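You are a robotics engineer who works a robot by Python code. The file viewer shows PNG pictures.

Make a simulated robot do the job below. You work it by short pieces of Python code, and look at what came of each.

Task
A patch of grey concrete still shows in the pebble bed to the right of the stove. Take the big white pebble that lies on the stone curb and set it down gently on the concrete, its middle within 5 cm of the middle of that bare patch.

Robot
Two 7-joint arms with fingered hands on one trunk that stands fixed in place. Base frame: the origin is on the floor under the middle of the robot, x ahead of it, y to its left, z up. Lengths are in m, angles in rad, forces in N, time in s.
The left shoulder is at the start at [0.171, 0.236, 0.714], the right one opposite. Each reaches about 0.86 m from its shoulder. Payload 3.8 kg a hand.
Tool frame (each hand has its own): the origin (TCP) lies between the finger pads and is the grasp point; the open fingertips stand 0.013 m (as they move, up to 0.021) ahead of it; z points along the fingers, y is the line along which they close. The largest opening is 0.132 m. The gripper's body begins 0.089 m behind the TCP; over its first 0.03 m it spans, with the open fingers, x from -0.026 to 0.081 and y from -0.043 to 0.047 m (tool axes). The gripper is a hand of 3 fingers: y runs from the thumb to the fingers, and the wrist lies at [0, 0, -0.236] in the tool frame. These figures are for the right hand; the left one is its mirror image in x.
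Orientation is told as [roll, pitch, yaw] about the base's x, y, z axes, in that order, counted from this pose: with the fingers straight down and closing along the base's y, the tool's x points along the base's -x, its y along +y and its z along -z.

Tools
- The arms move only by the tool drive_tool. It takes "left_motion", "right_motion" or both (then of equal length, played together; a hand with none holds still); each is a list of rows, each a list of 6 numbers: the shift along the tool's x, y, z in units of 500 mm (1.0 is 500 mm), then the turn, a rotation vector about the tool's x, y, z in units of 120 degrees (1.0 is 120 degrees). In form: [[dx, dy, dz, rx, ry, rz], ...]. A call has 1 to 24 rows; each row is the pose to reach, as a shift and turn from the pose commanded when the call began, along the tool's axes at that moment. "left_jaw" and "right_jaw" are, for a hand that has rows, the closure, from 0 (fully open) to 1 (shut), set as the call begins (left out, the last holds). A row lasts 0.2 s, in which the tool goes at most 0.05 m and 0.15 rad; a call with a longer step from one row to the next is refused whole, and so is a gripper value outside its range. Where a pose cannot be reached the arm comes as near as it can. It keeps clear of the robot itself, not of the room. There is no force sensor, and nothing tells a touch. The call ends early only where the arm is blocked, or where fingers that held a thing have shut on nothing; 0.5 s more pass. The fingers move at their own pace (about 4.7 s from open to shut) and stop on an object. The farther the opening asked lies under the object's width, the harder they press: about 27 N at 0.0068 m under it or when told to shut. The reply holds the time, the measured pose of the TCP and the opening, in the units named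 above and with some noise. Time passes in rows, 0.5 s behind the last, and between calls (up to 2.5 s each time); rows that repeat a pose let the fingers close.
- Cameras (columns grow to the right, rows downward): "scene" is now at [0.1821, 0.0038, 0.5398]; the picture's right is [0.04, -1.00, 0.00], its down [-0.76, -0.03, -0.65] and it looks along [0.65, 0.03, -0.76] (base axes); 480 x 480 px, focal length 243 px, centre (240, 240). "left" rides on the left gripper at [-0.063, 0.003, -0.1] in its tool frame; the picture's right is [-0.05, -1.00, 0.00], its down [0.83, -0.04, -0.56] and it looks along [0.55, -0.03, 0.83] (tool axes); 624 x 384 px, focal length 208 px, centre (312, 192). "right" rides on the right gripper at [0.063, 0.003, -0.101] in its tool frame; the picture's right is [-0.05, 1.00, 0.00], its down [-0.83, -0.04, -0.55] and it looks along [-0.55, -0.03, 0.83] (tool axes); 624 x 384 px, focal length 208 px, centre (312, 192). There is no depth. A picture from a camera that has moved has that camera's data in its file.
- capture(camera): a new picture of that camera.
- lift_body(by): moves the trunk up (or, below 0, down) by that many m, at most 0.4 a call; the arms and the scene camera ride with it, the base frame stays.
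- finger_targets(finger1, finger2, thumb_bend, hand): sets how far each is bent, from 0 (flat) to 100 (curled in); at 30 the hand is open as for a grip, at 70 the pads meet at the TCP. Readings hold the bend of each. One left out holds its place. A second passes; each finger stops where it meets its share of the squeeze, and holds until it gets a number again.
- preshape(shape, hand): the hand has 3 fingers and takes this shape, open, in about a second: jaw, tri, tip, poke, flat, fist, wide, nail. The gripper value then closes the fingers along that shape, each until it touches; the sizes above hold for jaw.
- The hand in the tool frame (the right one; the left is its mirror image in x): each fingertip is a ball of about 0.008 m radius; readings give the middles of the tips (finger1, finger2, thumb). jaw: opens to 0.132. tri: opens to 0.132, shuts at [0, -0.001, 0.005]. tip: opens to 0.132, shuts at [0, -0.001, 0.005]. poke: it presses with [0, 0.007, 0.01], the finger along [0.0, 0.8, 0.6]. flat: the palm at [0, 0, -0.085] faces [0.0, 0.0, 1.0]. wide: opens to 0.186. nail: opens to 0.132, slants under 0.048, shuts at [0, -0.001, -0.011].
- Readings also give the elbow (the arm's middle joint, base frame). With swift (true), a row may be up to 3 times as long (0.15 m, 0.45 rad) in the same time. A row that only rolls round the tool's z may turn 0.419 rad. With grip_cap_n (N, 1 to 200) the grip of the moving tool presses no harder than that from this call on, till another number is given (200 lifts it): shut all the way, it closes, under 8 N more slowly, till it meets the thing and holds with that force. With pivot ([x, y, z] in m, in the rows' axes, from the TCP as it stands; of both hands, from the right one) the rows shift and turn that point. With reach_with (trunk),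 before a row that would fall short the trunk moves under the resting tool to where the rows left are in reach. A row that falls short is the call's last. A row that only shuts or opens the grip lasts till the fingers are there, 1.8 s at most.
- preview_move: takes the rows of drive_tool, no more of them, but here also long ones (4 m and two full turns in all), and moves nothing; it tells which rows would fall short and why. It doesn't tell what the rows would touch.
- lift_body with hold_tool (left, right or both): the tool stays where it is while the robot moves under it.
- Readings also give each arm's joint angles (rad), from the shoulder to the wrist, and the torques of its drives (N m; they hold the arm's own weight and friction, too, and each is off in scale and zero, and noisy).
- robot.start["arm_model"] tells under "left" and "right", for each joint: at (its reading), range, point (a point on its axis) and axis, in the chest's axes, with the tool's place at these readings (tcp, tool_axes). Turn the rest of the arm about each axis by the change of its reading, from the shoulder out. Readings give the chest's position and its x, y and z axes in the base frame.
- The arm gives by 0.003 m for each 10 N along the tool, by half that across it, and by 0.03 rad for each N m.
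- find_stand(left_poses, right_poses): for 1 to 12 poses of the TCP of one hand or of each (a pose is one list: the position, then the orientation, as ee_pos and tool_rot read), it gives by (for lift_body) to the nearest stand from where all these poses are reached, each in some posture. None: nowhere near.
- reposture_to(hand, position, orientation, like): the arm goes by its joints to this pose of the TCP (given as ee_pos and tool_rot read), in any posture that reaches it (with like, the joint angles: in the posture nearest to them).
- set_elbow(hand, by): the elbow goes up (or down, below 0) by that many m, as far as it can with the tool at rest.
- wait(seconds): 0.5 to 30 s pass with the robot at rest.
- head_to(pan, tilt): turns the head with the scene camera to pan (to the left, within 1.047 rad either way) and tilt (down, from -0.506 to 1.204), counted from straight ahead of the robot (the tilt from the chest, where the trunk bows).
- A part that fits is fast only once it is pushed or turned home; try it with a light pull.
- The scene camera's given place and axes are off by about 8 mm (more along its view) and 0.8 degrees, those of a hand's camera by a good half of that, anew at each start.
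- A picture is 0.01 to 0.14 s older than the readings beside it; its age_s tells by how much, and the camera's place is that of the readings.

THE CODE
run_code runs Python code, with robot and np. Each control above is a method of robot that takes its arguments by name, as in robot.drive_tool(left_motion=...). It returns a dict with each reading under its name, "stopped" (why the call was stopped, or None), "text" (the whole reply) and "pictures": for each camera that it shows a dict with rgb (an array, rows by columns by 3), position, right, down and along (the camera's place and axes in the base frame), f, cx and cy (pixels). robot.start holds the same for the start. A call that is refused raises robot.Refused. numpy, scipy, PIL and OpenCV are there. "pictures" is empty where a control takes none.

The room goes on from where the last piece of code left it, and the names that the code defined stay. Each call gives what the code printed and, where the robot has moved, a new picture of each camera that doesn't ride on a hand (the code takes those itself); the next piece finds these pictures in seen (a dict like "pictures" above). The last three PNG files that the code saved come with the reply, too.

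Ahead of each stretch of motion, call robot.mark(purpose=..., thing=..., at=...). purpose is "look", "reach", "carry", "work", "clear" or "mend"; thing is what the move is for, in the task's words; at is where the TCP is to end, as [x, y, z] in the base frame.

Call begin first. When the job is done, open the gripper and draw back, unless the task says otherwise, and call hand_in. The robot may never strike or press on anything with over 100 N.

Request:
begin()

```text
The code runs in /workdir/runs/start0.
time: 0.0
left_ee_pos: [0.5546, 0.1501, 0.4289]
left_tool_rot: [0.0, 0.001, 0.0]
left_finger_gap: 0.1318
left_shape: jaw
left_bend: [30.0, 30.0, 30.0]
left_fingertips: [[-0.0118, 0.0728, 0.0051], [0.0117, 0.0743, 0.0051], [-0.001, -0.0757, 0.0036]]
left_joint angles: [1.721, 1.042, -0.812, 1.96, -1.852, 1.789, -0.368]
left_joint torques: [12.56, 5.07, 6.35, 1.19, 0.03, 0.03, -0.1]
left_elbow: [0.4201, 0.4132, 0.6108]
right_ee_pos: [0.5107, -0.3309, 0.4098]
right_tool_rot: [-0.002, -0.003, -0.001]
right_finger_gap: 0.1319
right_shape: jaw
right_bend: [30.0, 30.0, 30.0]
right_fingertips: [[0.0125, 0.0736, 0.0054], [-0.0115, 0.0749, 0.006], [0.0002, -0.0751, 0.0048]]
right_joint angles: [1.068, 1.415, -0.255, 2.073, 1.337, -1.655, -0.752]
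right_joint torques: [7.36, 11.0, 6.88, 1.27, -0.02, -0.03, 0.01]
right_elbow: [0.2881, -0.5272, 0.6256]
trunk travel left (down, up): [-0.028, 0.454]
chest position: [0.1268, 0.0001, 0.7283]
chest axes: [[0.6748, -0.0001, -0.738], [0.0002, 1.0, 0.0], [0.738, -0.0002, 0.6748]]
head pan, tilt: [0.045, 0.869]
at 0 s; pictures: scene
```

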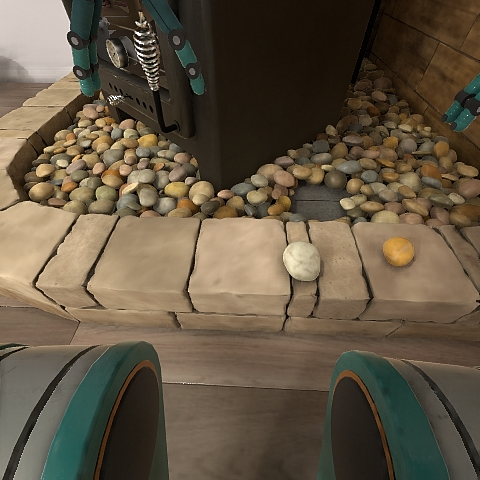

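```python
from PIL import Image
import json
print(robot.start.keys())
print(robot.start['text'])
print(json.dumps(robot.start['arm_model'],default=lambda o:np.asarray(o).tolist()))
P={}
for c in ['scene','left','right']:
    r=robot.capture(camera=c)
    p=r['pictures'][c]; P[c]=p
    print(c,{k:v for k,v in p.items() if k!='rgb'})
    im=Image.fromarray(p['rgb']); im.resize((im.width*2,im.height*2),Image.LANCZOS).save(c+'0.png')
```

```text
dict_keys(['stopped', 'text', 'time', 'left_ee_pos', 'left_tool_rot', 'left_finger_gap', 'left_shape', 'left_bend', 'left_fingertips', 'left_joint angles', 'left_joint torques', 'left_elbow', 'right_ee_pos', 'right_tool_rot', 'right_finger_gap', 'right_shape', 'right_bend', 'right_fingertips', 'right_joint angles', 'right_joint torques', 'right_elbow', 'trunk travel left (down, up)', 'chest position', 'chest axes', 'head pan, tilt', 'pictures', 'arm_model'])
time: 0.0
left_ee_pos: [0.5546, 0.1501, 0.4289]
left_tool_rot: [0.0, 0.001, 0.0]
left_finger_gap: 0.1318
left_shape: jaw
left_bend: [30.0, 30.0, 30.0]
left_fingertips: [[-0.0118, 0.0728, 0.0051], [0.0117, 0.0743, 0.0051], [-0.001, -0.0757, 0.0036]]
left_joint angles: [1.721, 1.042, -0.812, 1.96, -1.852, 1.789, -0.368]
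left_joint torques: [12.56, 5.07, 6.35, 1.19, 0.03, 0.03, -0.1]
left_elbow: [0.4201, 0.4132, 0.6108]
right_ee_pos: [0.5107, -0.3309, 0.4098]
right_tool_rot: [-0.002, -0.003, -0.001]
right_finger_gap: 0.1319
right_shape: jaw
right_bend: [30.0, 30.0, 30.0]
right_fingertips: [[0.0125, 0.0736, 0.0054], [-0.0115, 0.0749, 0.006], [0.0002, -0.0751, 0.0048]]
right_joint angles: [1.068, 1.415, -0.255, 2.073, 1.337, -1.655, -0.752]
right_joint torques: [7.36, 11.0, 6.88, 1.27, -0.02, -0.03, 0.01]
right_elbow: [0.2881, -0.5272, 0.6256]
trunk travel left (down, up): [-0.028, 0.454]
chest position: [0.1268, 0.0001, 0.7283]
chest axes: [[0.6748, -0.0001, -0.738], [0.0002, 1.0, 0.0], [0.738, -0.0002, 0.6748]]
head pan, tilt: [0.045, 0.869]
{"left": {"at": [1.7202, 1.04249, -0.81105, 1.95948, -1.85162, 1.78861, -0.36844], "range": [[-1.15192, 2.96706], [-0.40143, 2.56563], [-2.56563, 2.56563], [0.03491, 2.51327], [-2.86234, 2.86234], [-2.00713, 2.00713], [-3.00197, 3.00197]], "point": [[0.02, 0.1739, 0.0], [0.0402, 0.236, 0.0224], [0.1106, 0.2953, 0.0518], [0.2864, 0.4121, 0.1372], [0.318, 0.3339, 0.1905], [0.3337, 0.1496, 0.2724], [0.3743, 0.1496, 0.2353]], "axis": [[0.0, -0.9553, -0.2955], [-0.1489, -0.2922, 0.9447], [-0.7286, -0.6135, -0.3046], [0.5684, -0.2934, -0.7686], [-0.0776, 0.911, -0.4051], [0.6294, 0.3599, 0.6887], [-0.7381, -0.0001, 0.6746]], "slides": [false, false, false, false, false, false, false], "tcp": [0.5082, 0.1496, 0.113], "tool_axes": [[-0.6746, 0.0002, -0.7381], [0.0001, 1.0, 0.0002], [0.7381, 0.0001, -0.6746]]}, "right": {"at": [1.06744, 1.41581, -0.25499, 2.07328, 1.33675, -1.65475, -0.75259], "range": [[-1.15192, 2.96706], [-0.40143, 2.56563], [-2.56563, 2.56563], [0.03491, 2.51327], [-2.86234, 2.86234], [-2.00713, 2.00713], [-3.00197, 3.00197]], "point": [[0.02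, -0.1739, 0.0], [0.0379, -0.2398, 0.0101], [0.0751, -0.3288, 0.0162], [0.1817, -0.5271, 0.0503], [0.239, -0.477, 0.1147], [0.3195, -0.3298, 0.2279], [0.3601, -0.3299, 0.1908]], "axis": [[0.0, -0.9553, 0.2955], [-0.4824, -0.2589, -0.8368], [0.385, -0.9208, 0.0629], [-0.6397, -0.2171, 0.7373], [0.3976, 0.7275, 0.5592], [0.4916, -0.6835, 0.5396], [0.7387, -0.001, -0.6741]], "slides": [false, false, false, false, false, false, false], "tcp": [0.494, -0.33, 0.0686], "tool_axes": [[-0.6741, -0.0001, -0.7387], [0.0006, 1.0, -0.0007], [0.7387, -0.001, -0.6741]]}}
scene {'position': array([0.1821, 0.0038, 0.5398]), 'right': array([ 0.0448, -0.999 ,  0.    ]), 'down': array([-0.7629, -0.0342, -0.6456]), 'along': array([ 0.645 ,  0.0289, -0.7637]), 'f': 242.7, 'cx': 240.0, 'cy': 240.0, 'age_s': 0.042}
left {'position': array([0.6165, 0.1518, 0.5297]), 'right': array([ 5.220e-02, -9.987e-01, -9.000e-04]), 'down': array([-0.8309, -0.044 ,  0.5547]), 'along': array([-0.554 , -0.0282, -0.832 ]), 'f': 207.7, 'cx': 312.0, 'cy': 192.0, 'age_s': 0.037}
right {'position': array([ 0.4483, -0.3274,  0.5093]), 'right': array([0.0521, 0.9986, 0.0011]), 'down': array([ 0.8295, -0.0439,  0.5568]), 'along': array([ 0.5561, -0.0281, -0.8307]), 'f': 207.7, 'cx': 312.0, 'cy': 192.0, 'age_s': 0.031}
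at 0 s; pictures: scene0.png, left0.png, right0.png
```

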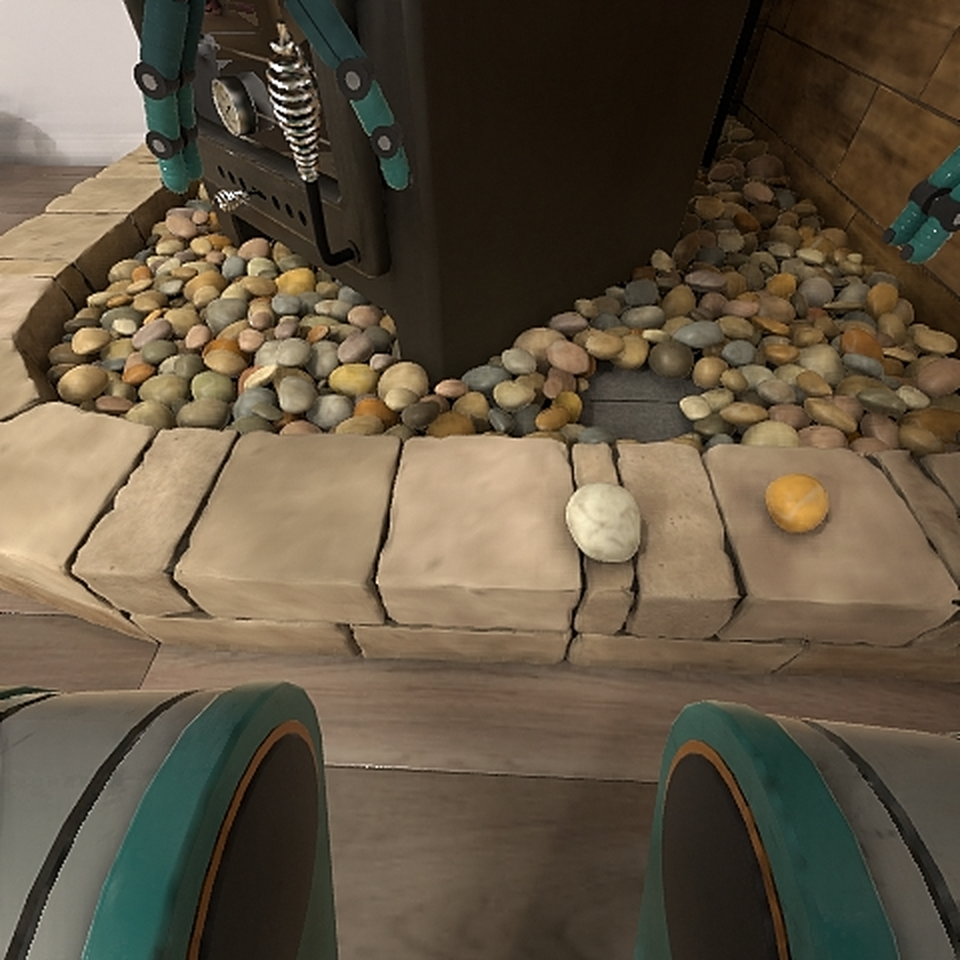

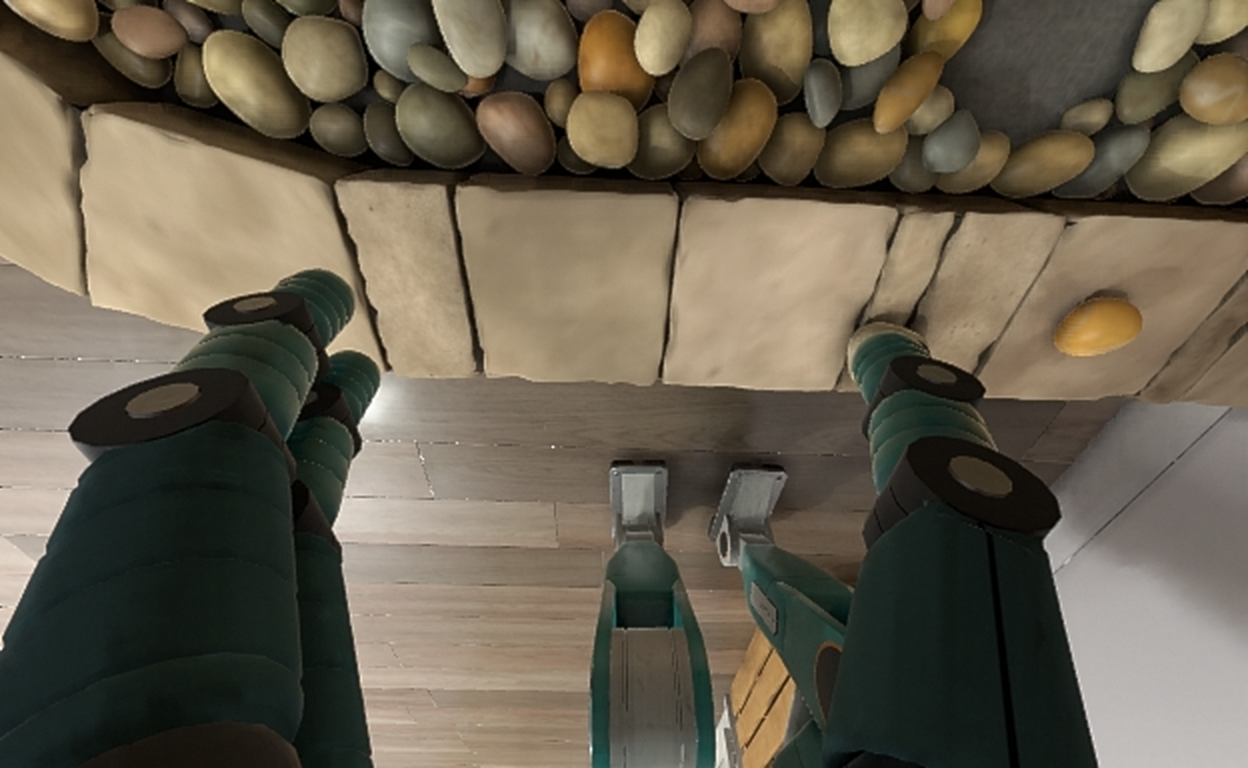

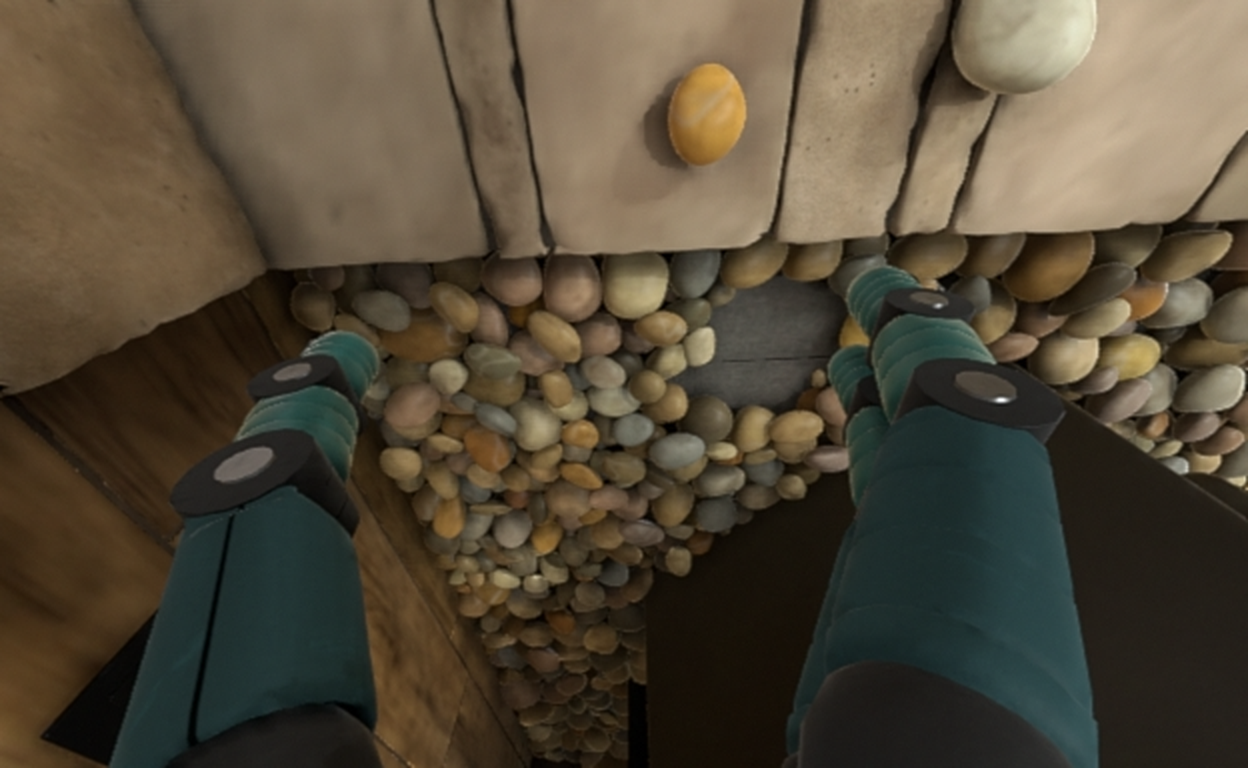

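```python
def ray(p,u,v):
    d=p['along']+p['right']*(u-p['cx'])/p['f']+p['down']*(v-p['cy'])/p['f']
    return p['position'],d/np.linalg.norm(d)
def tri(obs):
    A=np.zeros((3,3));b=np.zeros(3);R=[]
    for p,u,v in obs:
        o,d=ray(p,u,v);M=np.eye(3)-np.outer(d,d);A+=M;b+=M@o;R.append((M,o))
    x=np.linalg.solve(A,b)
    return x.round(4),[round(float(np.linalg.norm(M@(x-o))),4) for M,o in R]
def onz(p,u,v,z):
    o,d=ray(p,u,v);return o+d*(z-o[2])/d[2]
def proj(p,x):
    d=np.asarray(x)-p['position'];return np.array([p['cx']+p['f']*(d@p['right'])/(d@p['along']),p['cy']+p['f']*(d@p['down'])/(d@p['along'])])
S,L,Rr=P['scene'],P['left'],P['right']
def T(**k):
    return tri([({'s':S,'l':L,'r':Rr}[n],v[0]/2,v[1]/2) for n,v in k.items()])
print('orange',T(s=(797,503),r=(707,114),l=(1098,326)))
print('curb back corner a',T(s=(704,450),r=(772,236),l=(1066,221)))
print('curb back corner b',T(s=(571,443),r=(951,232),l=(899,210)))
print('curb back corner c',T(s=(614,443),r=(890,234),l=(957,213)))
print('curb back corner d',T(s=(403,440),r=(1186,220),l=(679,195)))
print('curb front', T(s=(378,586),l=(662,383)))
print('white small pebble by patch',T(s=(695,407),r=(700,346),l=(1168,33)))
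print('big pale pebble by patch',T(s=(770,437),r=(635,285),l=(1185,155)))
print('dark pebble',T(s=(670,359),r=(708,418)))
print('white',T(s=(603,522),r=(1025,25)))
def crop(p,box,k,name):
    im=Image.fromarray(p['rgb']).crop(box); im.resize((im.width*k,im.height*k),Image.BICUBIC).save(name)
crop(S,(260,150,380,300),7,'a.png')
crop(Rr,(320,100,460,230),7,'b.png')
crop(L,(430,0,624,130),6,'c.png')
```

```text
orange (array([ 0.4656, -0.2761,  0.189 ]), [0.003, 0.0102, 0.0112])
curb back corner a (array([ 0.5491, -0.2161,  0.1672]), [0.0014, 0.0084, 0.0083])
curb back corner b (array([ 0.5516, -0.0752,  0.1686]), [0.0019, 0.0071, 0.0068])
curb back corner c (array([ 0.5518, -0.1221,  0.1692]), [0.0012, 0.0079, 0.0071])
curb back corner d (array([0.5524, 0.1059, 0.1659]), [0.002, 0.0076, 0.0074])
curb front (array([0.3767, 0.0996, 0.1645]), [0.0002, 0.0002])
white small pebble by patch (array([ 0.678 , -0.2572,  0.1142]), [0.0013, 0.0091, 0.0081])
big pale pebble by patch (array([ 0.602 , -0.3224,  0.1301]), [0.0065, 0.0114, 0.0056])
dark pebble (array([ 0.7652, -0.2411,  0.1232]), [0.0042, 0.0042])
white (array([ 0.4247, -0.0928,  0.1978]), [0.0038, 0.0038])
at 0 s; pictures: a.png, b.png, c.png
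```

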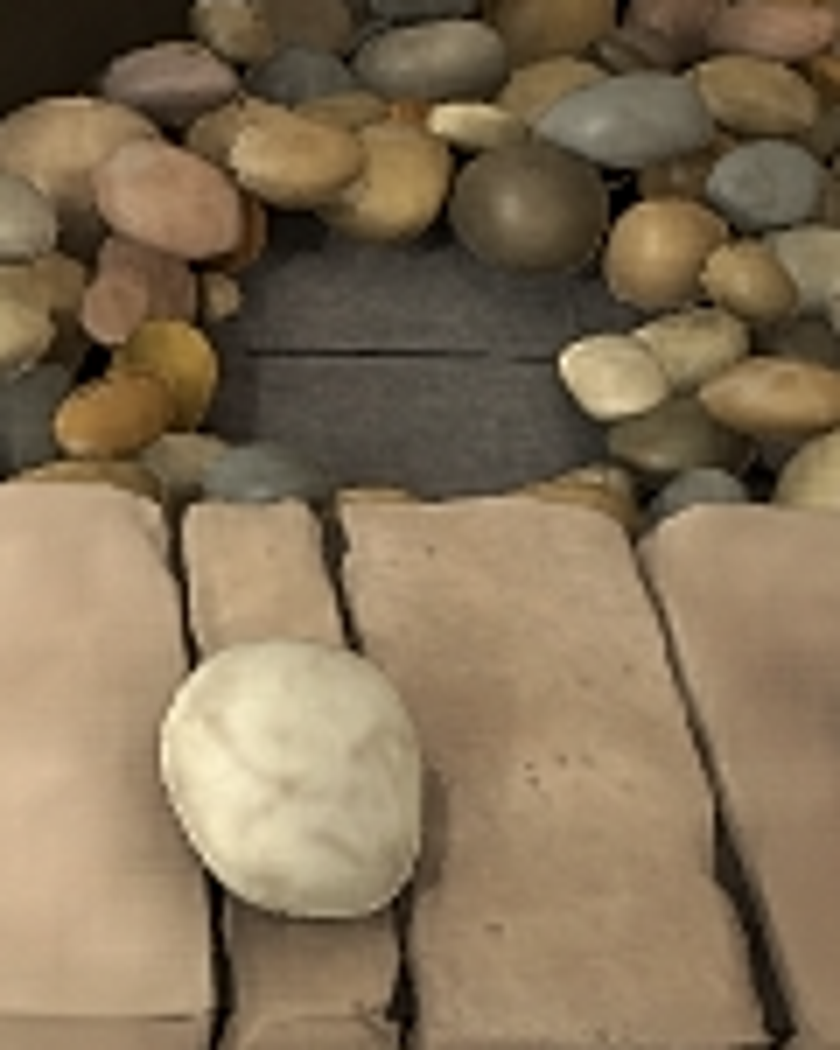

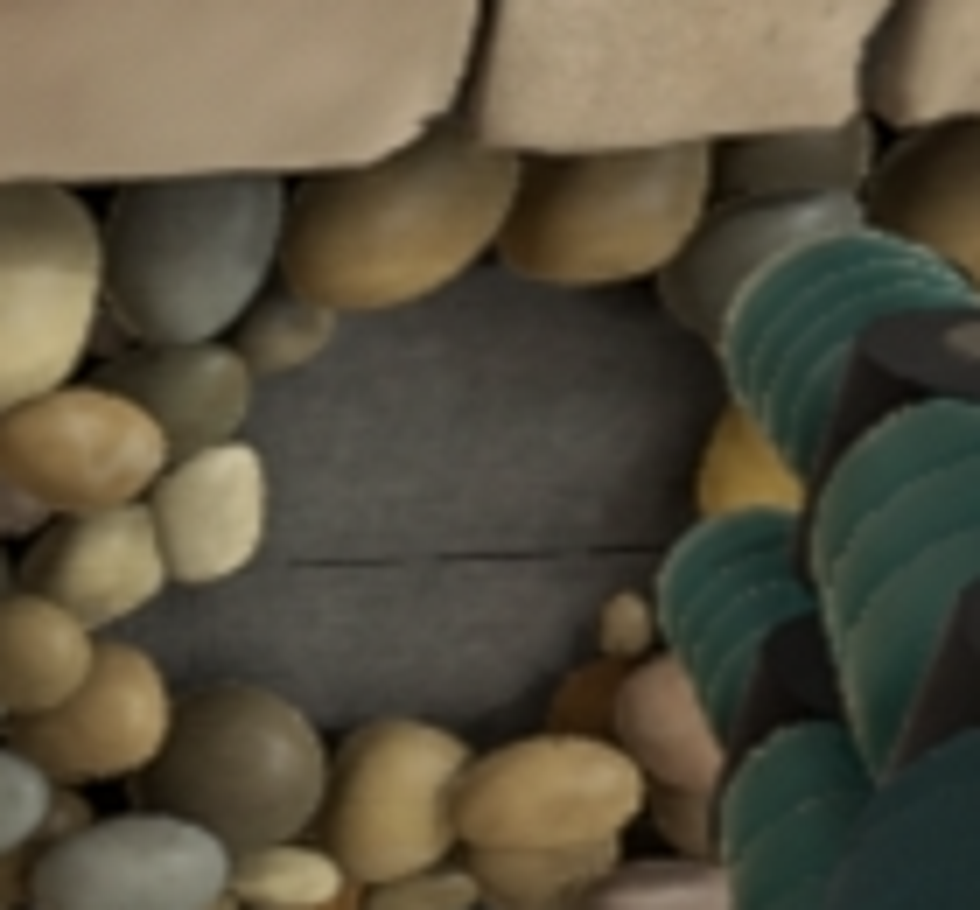

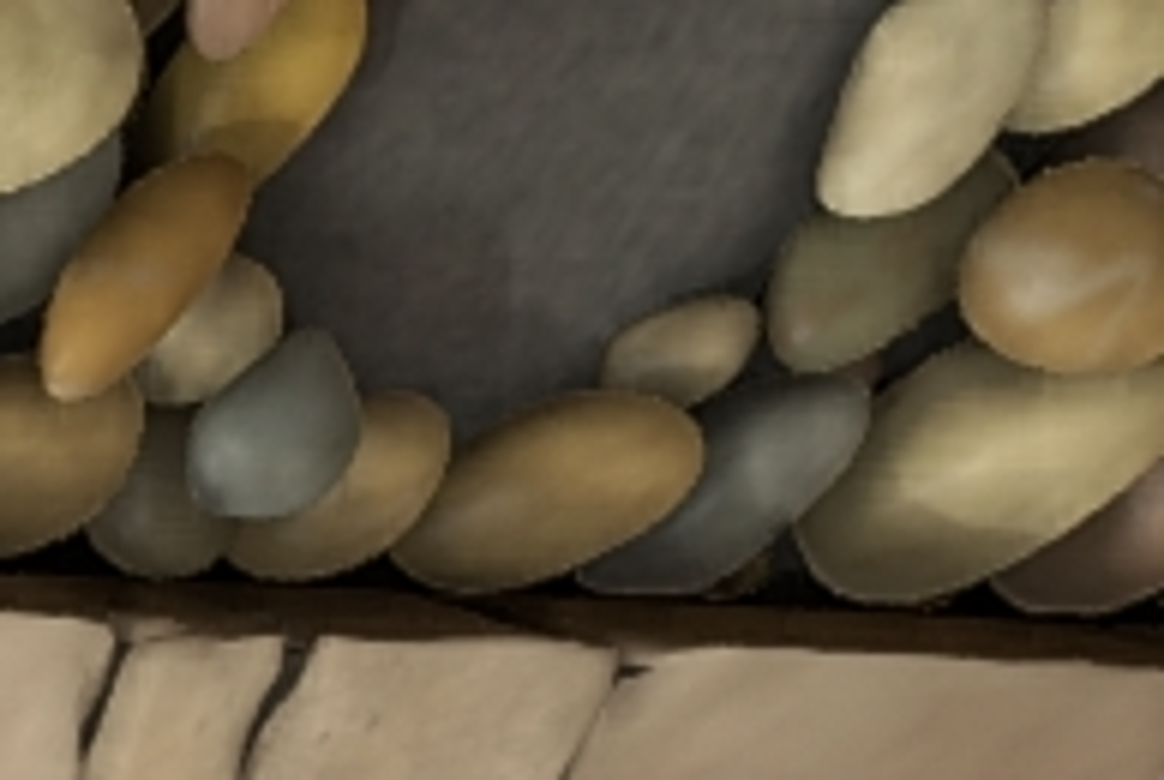

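```python
from PIL import ImageDraw
def avg(c,n=6):
    ps=[robot.capture(camera=c)['pictures'][c] for _ in range(n)]
    q=dict(ps[0]); q['rgb']=np.mean([p['rgb'].astype(float) for p in ps],0).round().astype(np.uint8)
    for k in ['position','right','down','along']: q[k]=np.mean([p[k] for p in ps],0)
    return q
S,L,Rr=avg('scene'),avg('left'),avg('right')
for p in (S,L,Rr): print({k:np.round(v,4) for k,v in p.items() if k!='rgb'})
import cv2
def ortho(p,z,xr=(0.33,0.9),yr=(-0.45,0.15),res=0.001):
    xs=np.arange(xr[1],xr[0],-res); ys=np.arange(yr[1],yr[0],-res)
    X,Y=np.meshgrid(xs,ys,indexing='ij'); D=np.stack([X,Y,np.full_like(X,z)],-1)-p['position']
    w=D@p['along']; u=p['cx']+p['f']*(D@p['right'])/w-0.5; v=p['cy']+p['f']*(D@p['down'])/w-0.5
    im=cv2.remap(p['rgb'],u.astype(np.float32),v.astype(np.float32),cv2.INTER_CUBIC)
    return im
def grid(im,xr,yr,res,step=0.05):
    im=Image.fromarray(im);d=ImageDraw.Draw(im)
    for x in np.arange(np.ceil(xr[0]/step)*step,xr[1],step):
        r=(xr[1]-x)/res; d.text((0,r-5),'%.2f'%x,fill=(0,255,255))
        for y in np.arange(np.ceil(yr[0]/step)*step,yr[1],step):
            c=(yr[1]-y)/res; d.ellipse((c-1,r-1,c+1,r+1),fill=(255,0,0))
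    for y in np.arange(np.ceil(yr[0]/step)*step,yr[1],step):
        d.text(((yr[1]-y)/res-12,0),'%.2f'%y,fill=(0,255,255))
    return np.array(im)
xr,yr=(0.33,0.9),(-0.45,0.15)
Image.fromarray(np.hstack([grid(ortho(p,0.167),xr,yr,0.001) for p in (S,Rr,L)])).save('a.png')
print('line gap mid', tri([(S,260+250/7,150+353/7),(Rr,320+660/7,100+548/7)]))
print('tiny pebble', tri([(S,260+222/7,150+297/7),(Rr,320+625/7,100+622/7)]))
print('pale flat', tri([(S,260+475/7,150+124/7),(Rr,320+288/7,100+877/7)]))
for z in (0.06,0.07,0.08,0.09,0.10,0.11):
    print(z,onz(S,260+400/7,150+353/7,z).round(3),onz(Rr,320+480/7,100+555/7,z).round(3))
Image.fromarray(np.hstack([grid(ortho(p,0.09),xr,yr,0.001) for p in (S,Rr,L)])).save('b.png')
```

```text
{'position': array([0.1821, 0.0038, 0.5398]), 'right': array([ 0.0448, -0.999 ,  0.    ]), 'down': array([-0.7629, -0.0342, -0.6456]), 'along': array([ 0.645 ,  0.0289, -0.7637]), 'f': np.float64(242.7), 'cx': np.float64(240.0), 'cy': np.float64(240.0), 'age_s': np.float64(0.042)}
{'position': array([0.6165, 0.1518, 0.5297]), 'right': array([ 5.220e-02, -9.987e-01, -9.000e-04]), 'down': array([-0.8309, -0.044 ,  0.5547]), 'along': array([-0.554 , -0.0282, -0.832 ]), 'f': np.float64(207.7), 'cx': np.float64(312.0), 'cy': np.float64(192.0), 'age_s': np.float64(0.037)}
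{'position': array([ 0.4483, -0.3274,  0.5093]), 'right': array([0.0521, 0.9986, 0.0011]), 'down': array([ 0.8295, -0.0439,  0.5568]), 'along': array([ 0.5561, -0.0281, -0.8307]), 'f': np.float64(207.7), 'cx': np.float64(312.0), 'cy': np.float64(192.0), 'age_s': np.float64(0.031)}
line gap mid (array([ 0.6824, -0.1198,  0.1201]), [0.0024, 0.0024])
tiny pebble (array([ 0.7208, -0.1162,  0.1104]), [0.0022, 0.0022])
pale flat (array([ 0.8052, -0.2243,  0.136 ]), [0.0029, 0.0029])
0.06 [ 0.753 -0.202  0.06 ] [ 0.721 -0.149  0.06 ]
0.07 [ 0.741 -0.198  0.07 ] [ 0.715 -0.153  0.07 ]
0.08 [ 0.729 -0.194  0.08 ] [ 0.709 -0.157  0.08 ]
0.09 [ 0.717 -0.19   0.09 ] [ 0.703 -0.161  0.09 ]
0.1 [ 0.706 -0.185  0.1  ] [ 0.697 -0.165  0.1  ]
0.11 [ 0.694 -0.181  0.11 ] [ 0.691 -0.169  0.11 ]
at 0 s; pictures: a.png, b.png
```

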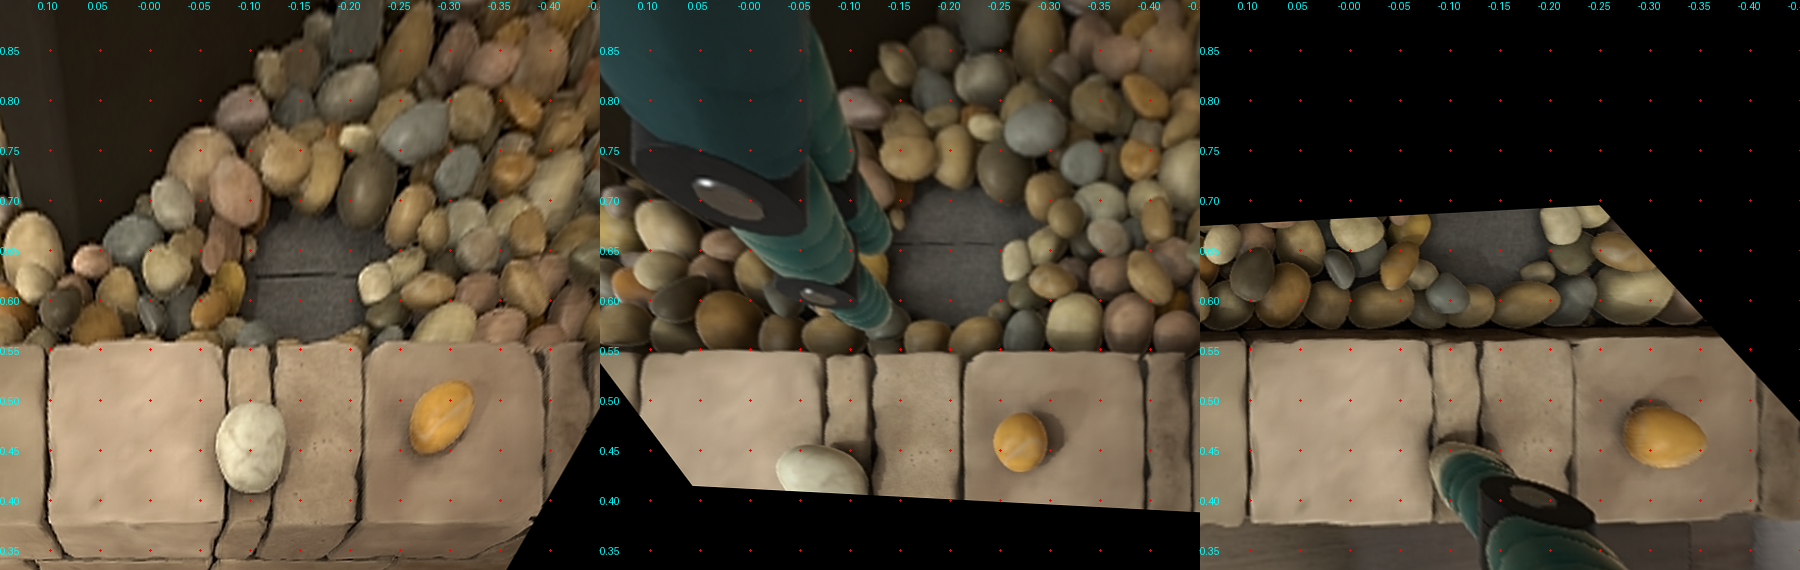

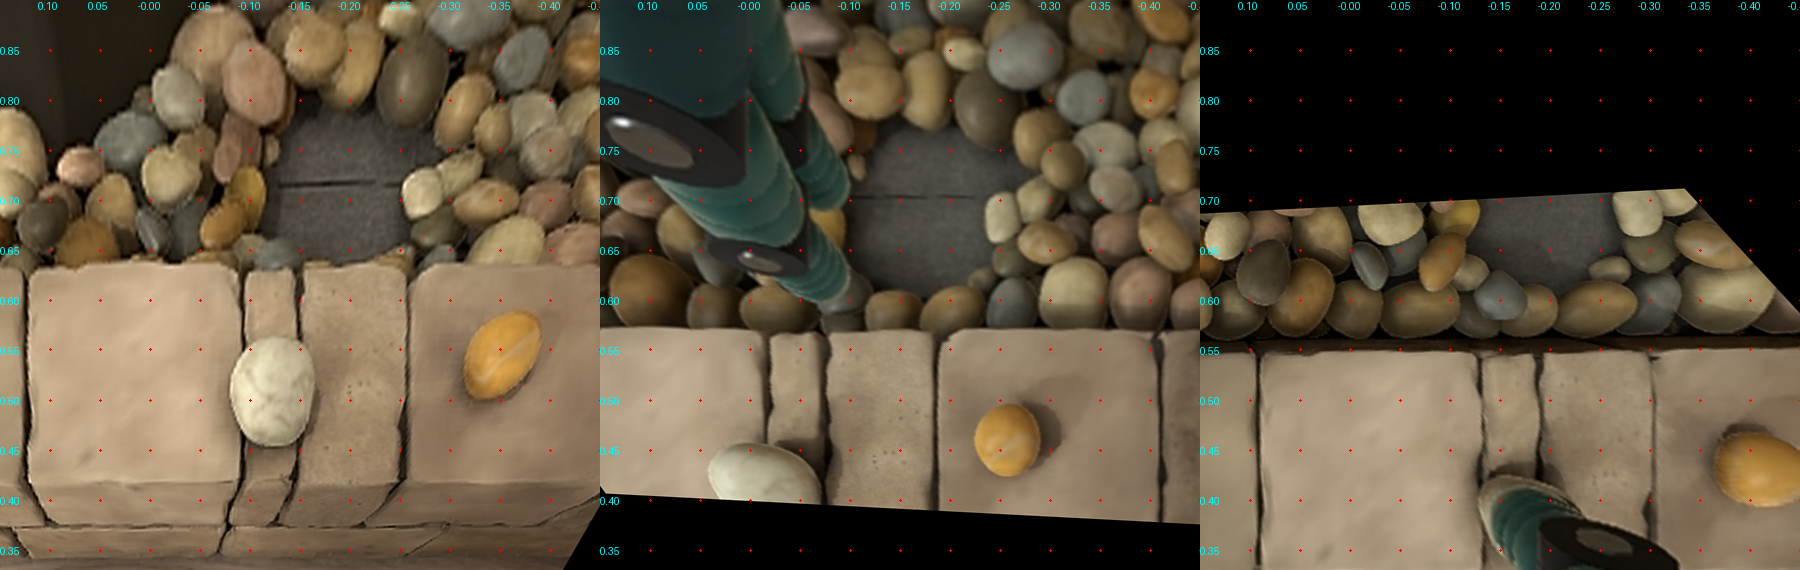

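```python
from scipy.spatial.transform import Rotation as Rot, Slerp
R0=np.diag([-1.,1,-1])
def Rm(rpy): return Rot.from_euler('xyz',rpy).as_matrix()@R0
cur={'p':np.array(robot.start['right_ee_pos']),'R':Rm(robot.start['right_tool_rot'])}
def rows_of(poses):
    out=[]
    for p,R in poses:
        d=cur['R'].T@(np.asarray(p)-cur['p'])/0.5
        r=Rot.from_matrix(cur['R'].T@R).as_rotvec()/np.radians(120)
        out.append([float(a) for a in list(d)+list(r)])
    return out
for pit in (0,-0.15,-0.25,-0.35):
    o=[0,pit,0];R=Rm(o)
    pts=[[0.41,-0.095,0.29],[0.425,-0.095,0.195],[0.425,-0.095,0.27],[0.68,-0.18,0.25],[0.69,-0.18,0.115]]
    print(pit,robot.preview_move(right_motion=rows_of([(p,R) for p in pts]))['text'])
    print(robot.find_stand(right_poses=[p+o for p in pts])['text'])
# stove
for uv in [(442,375),(400,360),(520,335),(580,300),(660,255),(692,215)]:
    print(uv,onz(S,uv[0]/2,uv[1]/2,0.14).round(3))
for uv in [(650,575),(760,515),(840,475),(1060,395)]:
    print(uv,onz(Rr,uv[0]/2,uv[1]/2,0.14).round(3))
g=lambda p:Image.fromarray((255*(p['rgb']/255.)**0.5).astype(np.uint8)).resize((p['rgb'].shape[1]*2,p['rgb'].shape[0]*2),Image.BICUBIC)
g(S).save('a.png');g(Rr).save('b.png')
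```

```text
0 right hand would fall short: row 5 (row 5: the arm is stretched; short by 0.02 m and 0.0 rad; no clear posture reaches the last pose from here; it does with the tool turned by [0.0, -0.524, 0.0] rad about the base axes; with reach_with the robot looks for a place from which the rows are in reach)
right fingertips at the last pose, as now bent (base frame): [[0.678, -0.105, 0.11], [0.702, -0.105, 0.11], [0.69, -0.254, 0.111]]
by: None
-0.15 every row is in reach
right fingertips at the last pose, as now bent (base frame): [[0.679, -0.105, 0.108], [0.702, -0.105, 0.112], [0.69, -0.254, 0.111]]
by: None
-0.25 every row is in reach
right fingertips at the last pose, as now bent (base frame): [[0.679, -0.105, 0.107], [0.703, -0.105, 0.113], [0.691, -0.254, 0.111]]
by: None
-0.35 every row is in reach
right fingertips at the last pose, as now bent (base frame): [[0.68, -0.105, 0.106], [0.703, -0.105, 0.114], [0.691, -0.254, 0.111]]
by: 0.0
(442, 375) [0.699 0.077 0.14 ]
(400, 360) [0.729 0.137 0.14 ]
(520, 335) [ 0.796 -0.026  0.14 ]
(580, 300) [ 0.897 -0.121  0.14 ]
(660, 255) [ 1.056 -0.277  0.14 ]
(692, 215) [ 1.233 -0.374  0.14 ]
(650, 575) [ 1.053 -0.318  0.14 ]
(760, 515) [ 0.919 -0.167  0.14 ]
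(840, 475) [ 0.847 -0.076  0.14 ]
(1060, 395) [0.735 0.134 0.14 ]
at 0 s; pictures: scene, a.png, b.png
```

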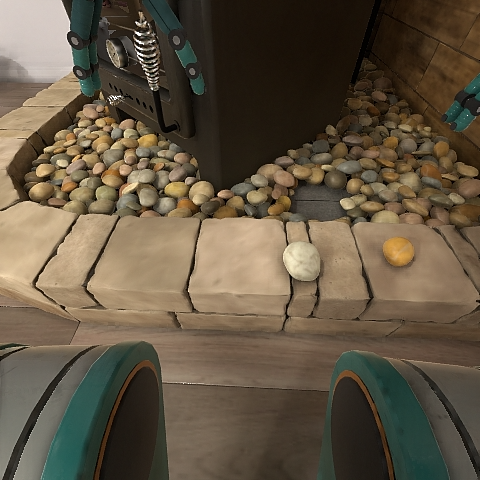

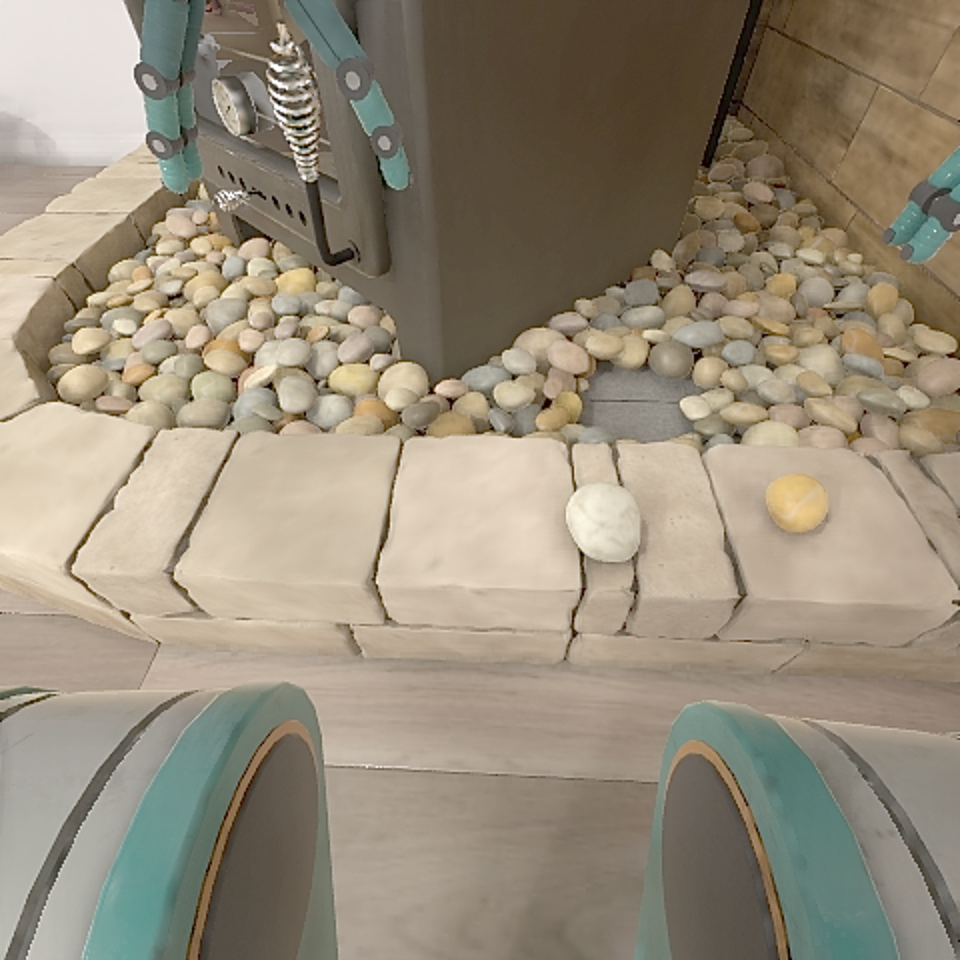

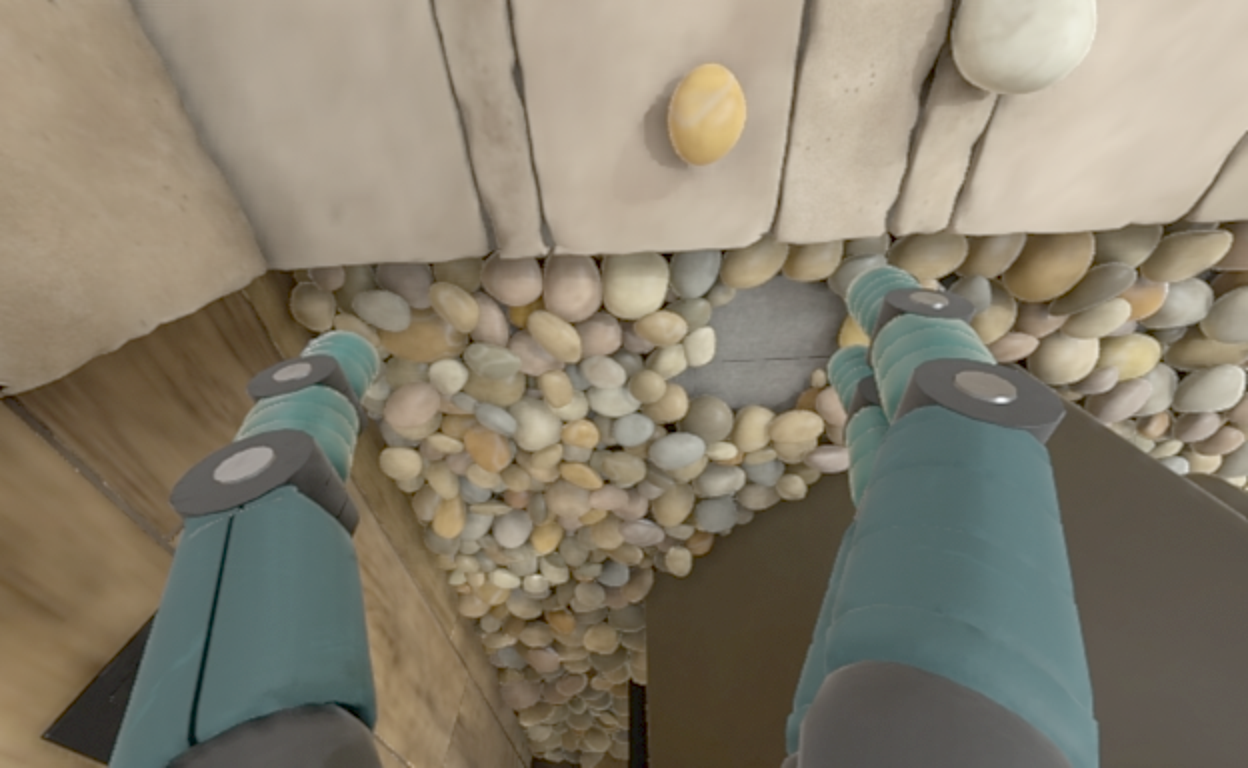

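```python
def path(way,R1=None,step=0.035,n=None,ease=True):
    from scipy.interpolate import PchipInterpolator
    W=np.array([cur['p']]+[np.asarray(w,float) for w in way])
    s=np.r_[0,np.cumsum(np.linalg.norm(np.diff(W,axis=0),axis=1))]
    f=PchipInterpolator(s/s[-1],W)
    if R1 is None: R1=cur['R']
    sl=Slerp([0,1],Rot.from_matrix([cur['R'],R1]))
    if n is None: n=int(np.ceil(s[-1]/step*1.3))
    t=np.arange(1,n+1)/n
    if ease: t=0.45*t+0.55*(3*t**2-2*t**3)
    t=np.clip(t,0,1)
    return [(f(a),sl(a).as_matrix()) for a in t]
def go(poses,**k):
    r=robot.drive_tool(right_motion=rows_of(poses),**k)
    if r['stopped'] is None: cur['p'],cur['R']=np.array(poses[-1][0]),poses[-1][1]
    else: cur['p'],cur['R']=np.array(r['right_ee_pos']),Rm(r['right_tool_rot'])
    print('stopped',r['stopped']);print('\n'.join(l for l in r['text'].split('\n') if not l.startswith('left')))
    return r
RG=Rm([0,-0.22,0])
pre=[0.408,-0.095,0.28]
robot.mark(purpose='reach',thing='big white pebble',at=pre)
r=go(path([[0.44,-0.15,0.335],pre],RG,step=0.042),right_jaw=0.15)
R1=robot.capture(camera='right')['pictures']['right']; r1=r
def show(p,name,k=2): Image.fromarray(p['rgb']).resize((p['rgb'].shape[1]*k,p['rgb'].shape[0]*k),Image.BICUBIC).save(name)
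show(R1,'a.png');print({k:v for k,v in R1.items() if k!='rgb'})
L1=robot.capture(camera='left')['pictures']['left'];show(L1,'b.png')
S1=robot.capture(camera='scene')['pictures']['scene'];show(S1,'c.png')
```

```text
stopped None
time: 2.5
right_ee_pos: [0.4081, -0.0931, 0.28]
right_tool_rot: [-0.001, -0.218, 0.0]
right_finger_gap: 0.1108
right_shape: jaw
right_bend: [36.0, 36.0, 37.0]
right_fingertips: [[0.0126, 0.0641, 0.0052], [-0.0122, 0.0636, 0.0059], [0.0, -0.0655, 0.0034]]
right_joint angles: [1.183, 0.763, -0.977, 2.283, 0.438, -1.794, -0.147]
right_joint torques: [7.83, 3.87, 4.61, 4.42, -0.12, 0.12, -0.02]
right_elbow: [0.3095, -0.3849, 0.459]
right joints allow a turn about the tool's z of: [2.618, -4.189]
trunk travel left (down, up): [-0.028, 0.454]
chest position: [0.1268, 0.0001, 0.7283]
chest axes: [[0.6748, 0.0, -0.738], [0.0, 1.0, 0.0], [0.738, 0.0, 0.6748]]
head pan, tilt: [0.045, 0.869]
{'position': array([ 0.3262, -0.0901,  0.3636]), 'right': array([0.0516, 0.9986, 0.0104]), 'down': array([ 0.6897, -0.0431,  0.7228]), 'along': array([ 0.7223, -0.0301, -0.6909]), 'f': 207.7, 'cx': 312.0, 'cy': 192.0, 'age_s': 0.025}
at 2 s; pictures: scene, a.png, b.png, c.png
```

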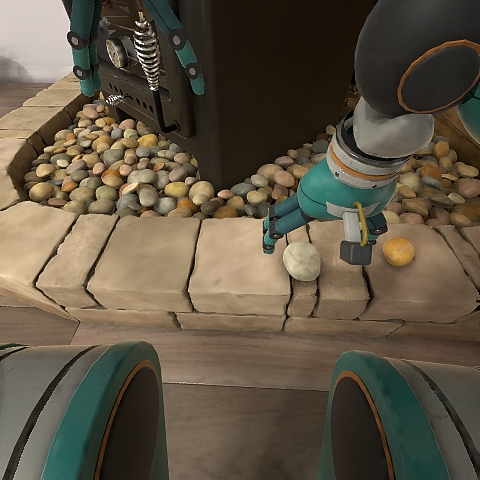

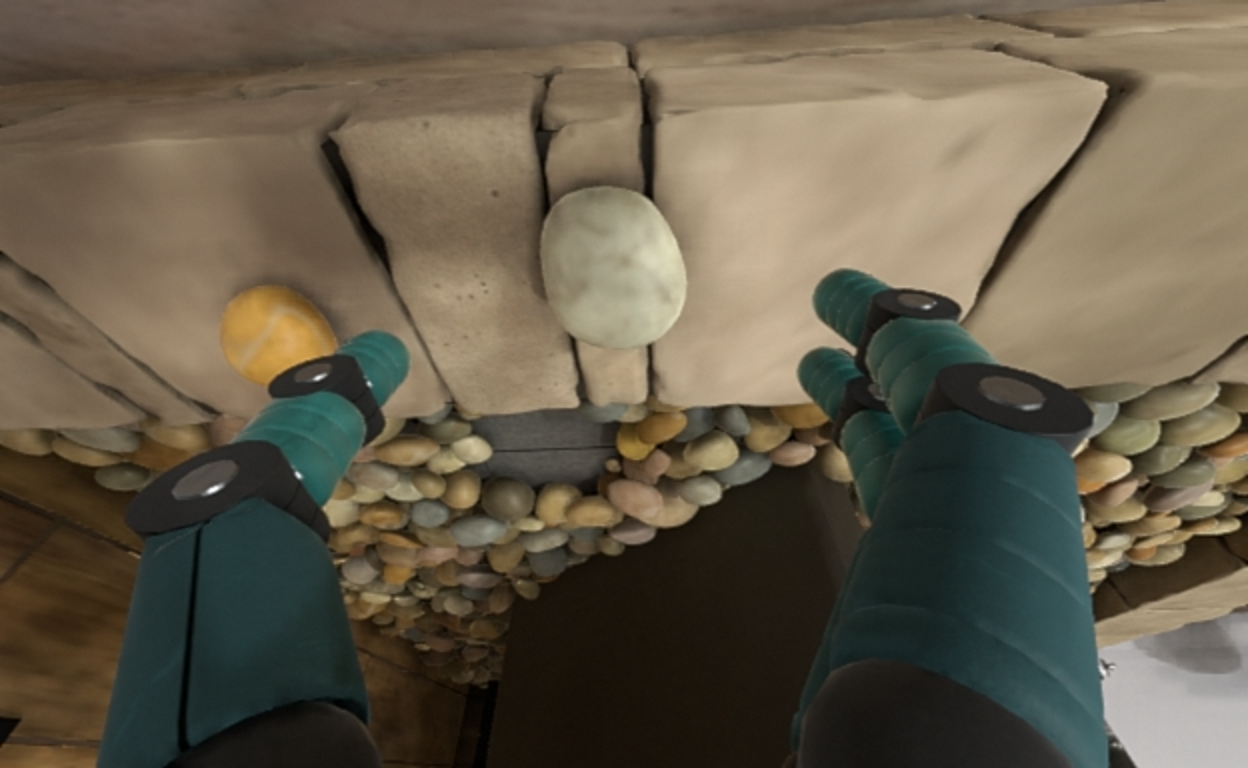

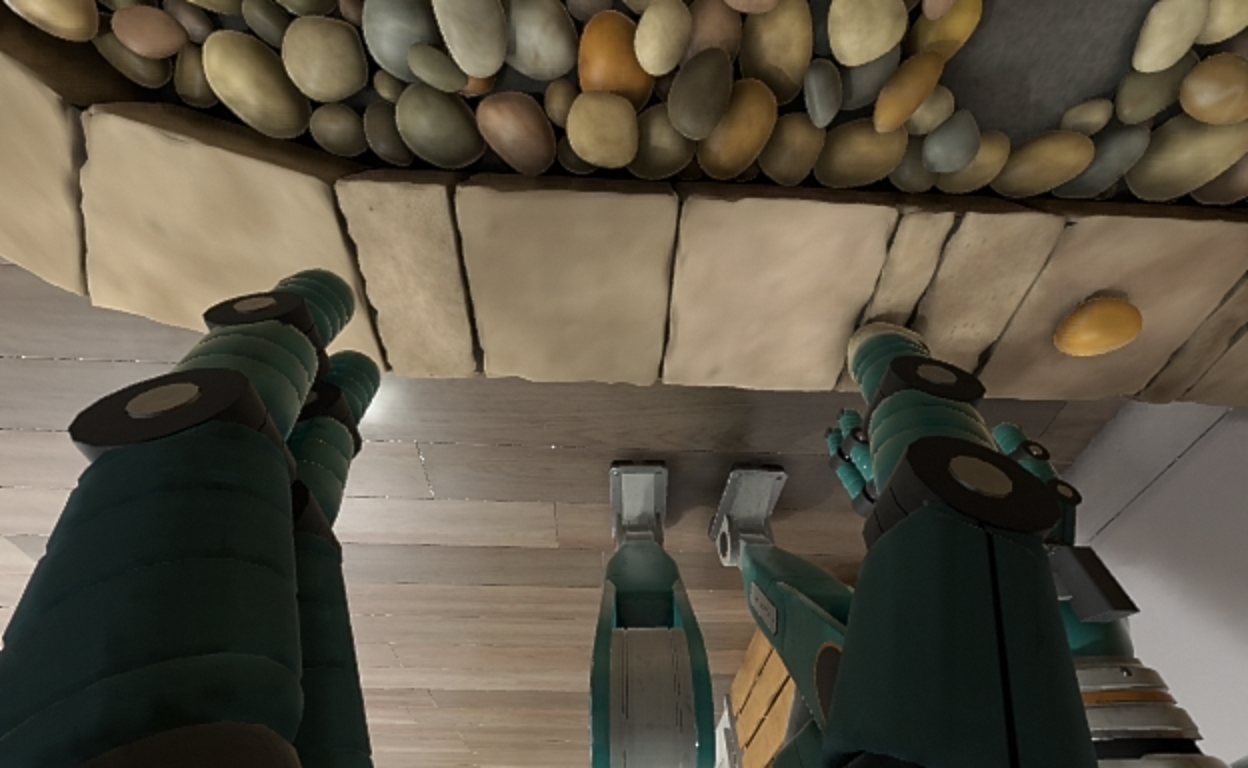

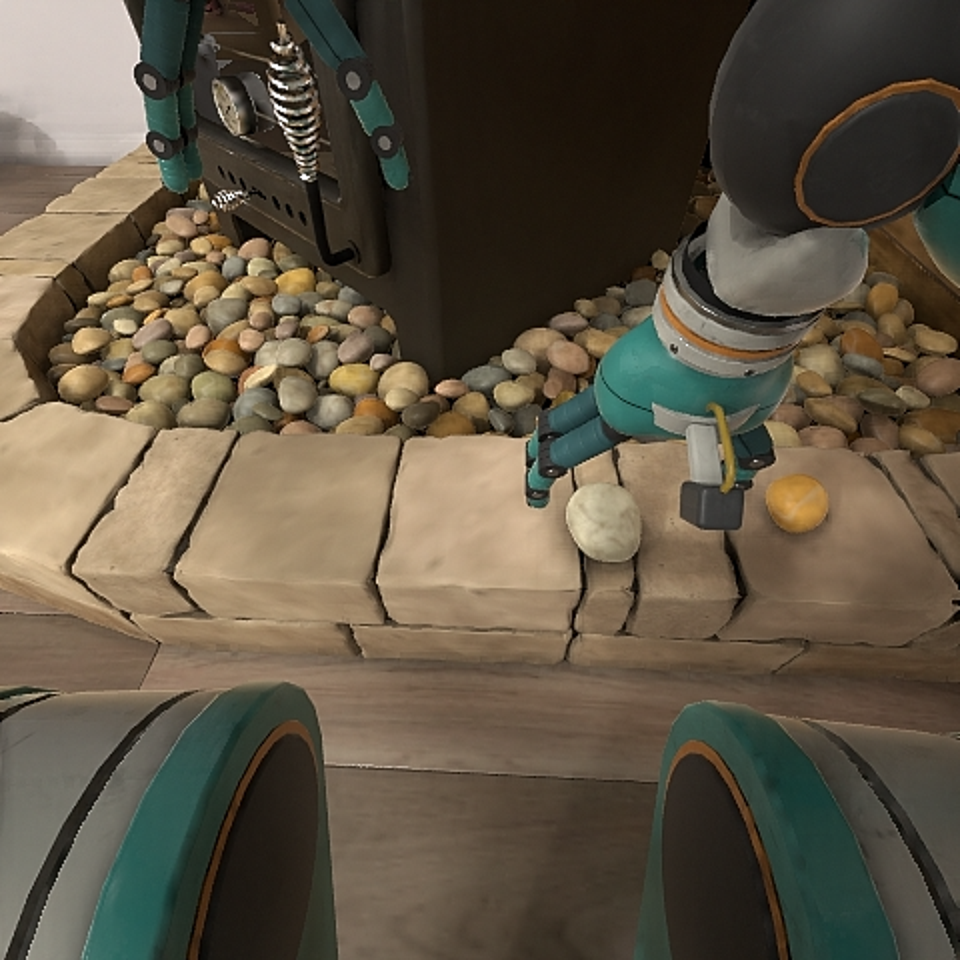

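```python
from scipy.optimize import least_squares
V={'s':(S,0),'l':(L,1),'r':(Rr,2),'r1':(R1,2)}
xr,yr=(0.33,0.62),(-0.5,0.2)
O={k:ortho(v[0],0.167,xr,yr) for k,v in V.items()}
Image.fromarray(np.vstack([np.hstack([grid(O[k],xr,yr,0.001) for k in ks]) for ks in (('s','l'),('r','r1'))])).save('a.png')
def marks(p,pts,box,k,name):
    im=Image.fromarray(p['rgb']).crop(box); im=im.resize((im.width*k,im.height*k),Image.BICUBIC);d=ImageDraw.Draw(im)
    for x in pts:
        for a in Rot.random(300,random_state=0).apply([0,0,1]):
            v=x-p['position'];v/=np.linalg.norm(v);a=a-v*(a@v);a/=np.linalg.norm(a)
            u=(proj(p,x+0.008*a)-box[:2])*k; d.point(tuple(u),fill=(255,0,0))
    im.save(name)
def tips(r,h='right'): return np.array(r[h+'_ee_pos'])+np.array(r[h+'_fingertips'])@Rm(r[h+'_tool_rot']).T
marks(R1,tips(r1),(150,70,470,260),5,'b.png')
crop(Rr,(390,0,570,130),7,'c.png')
```

```text
at 2 s; pictures: a.png, b.png, c.png
```

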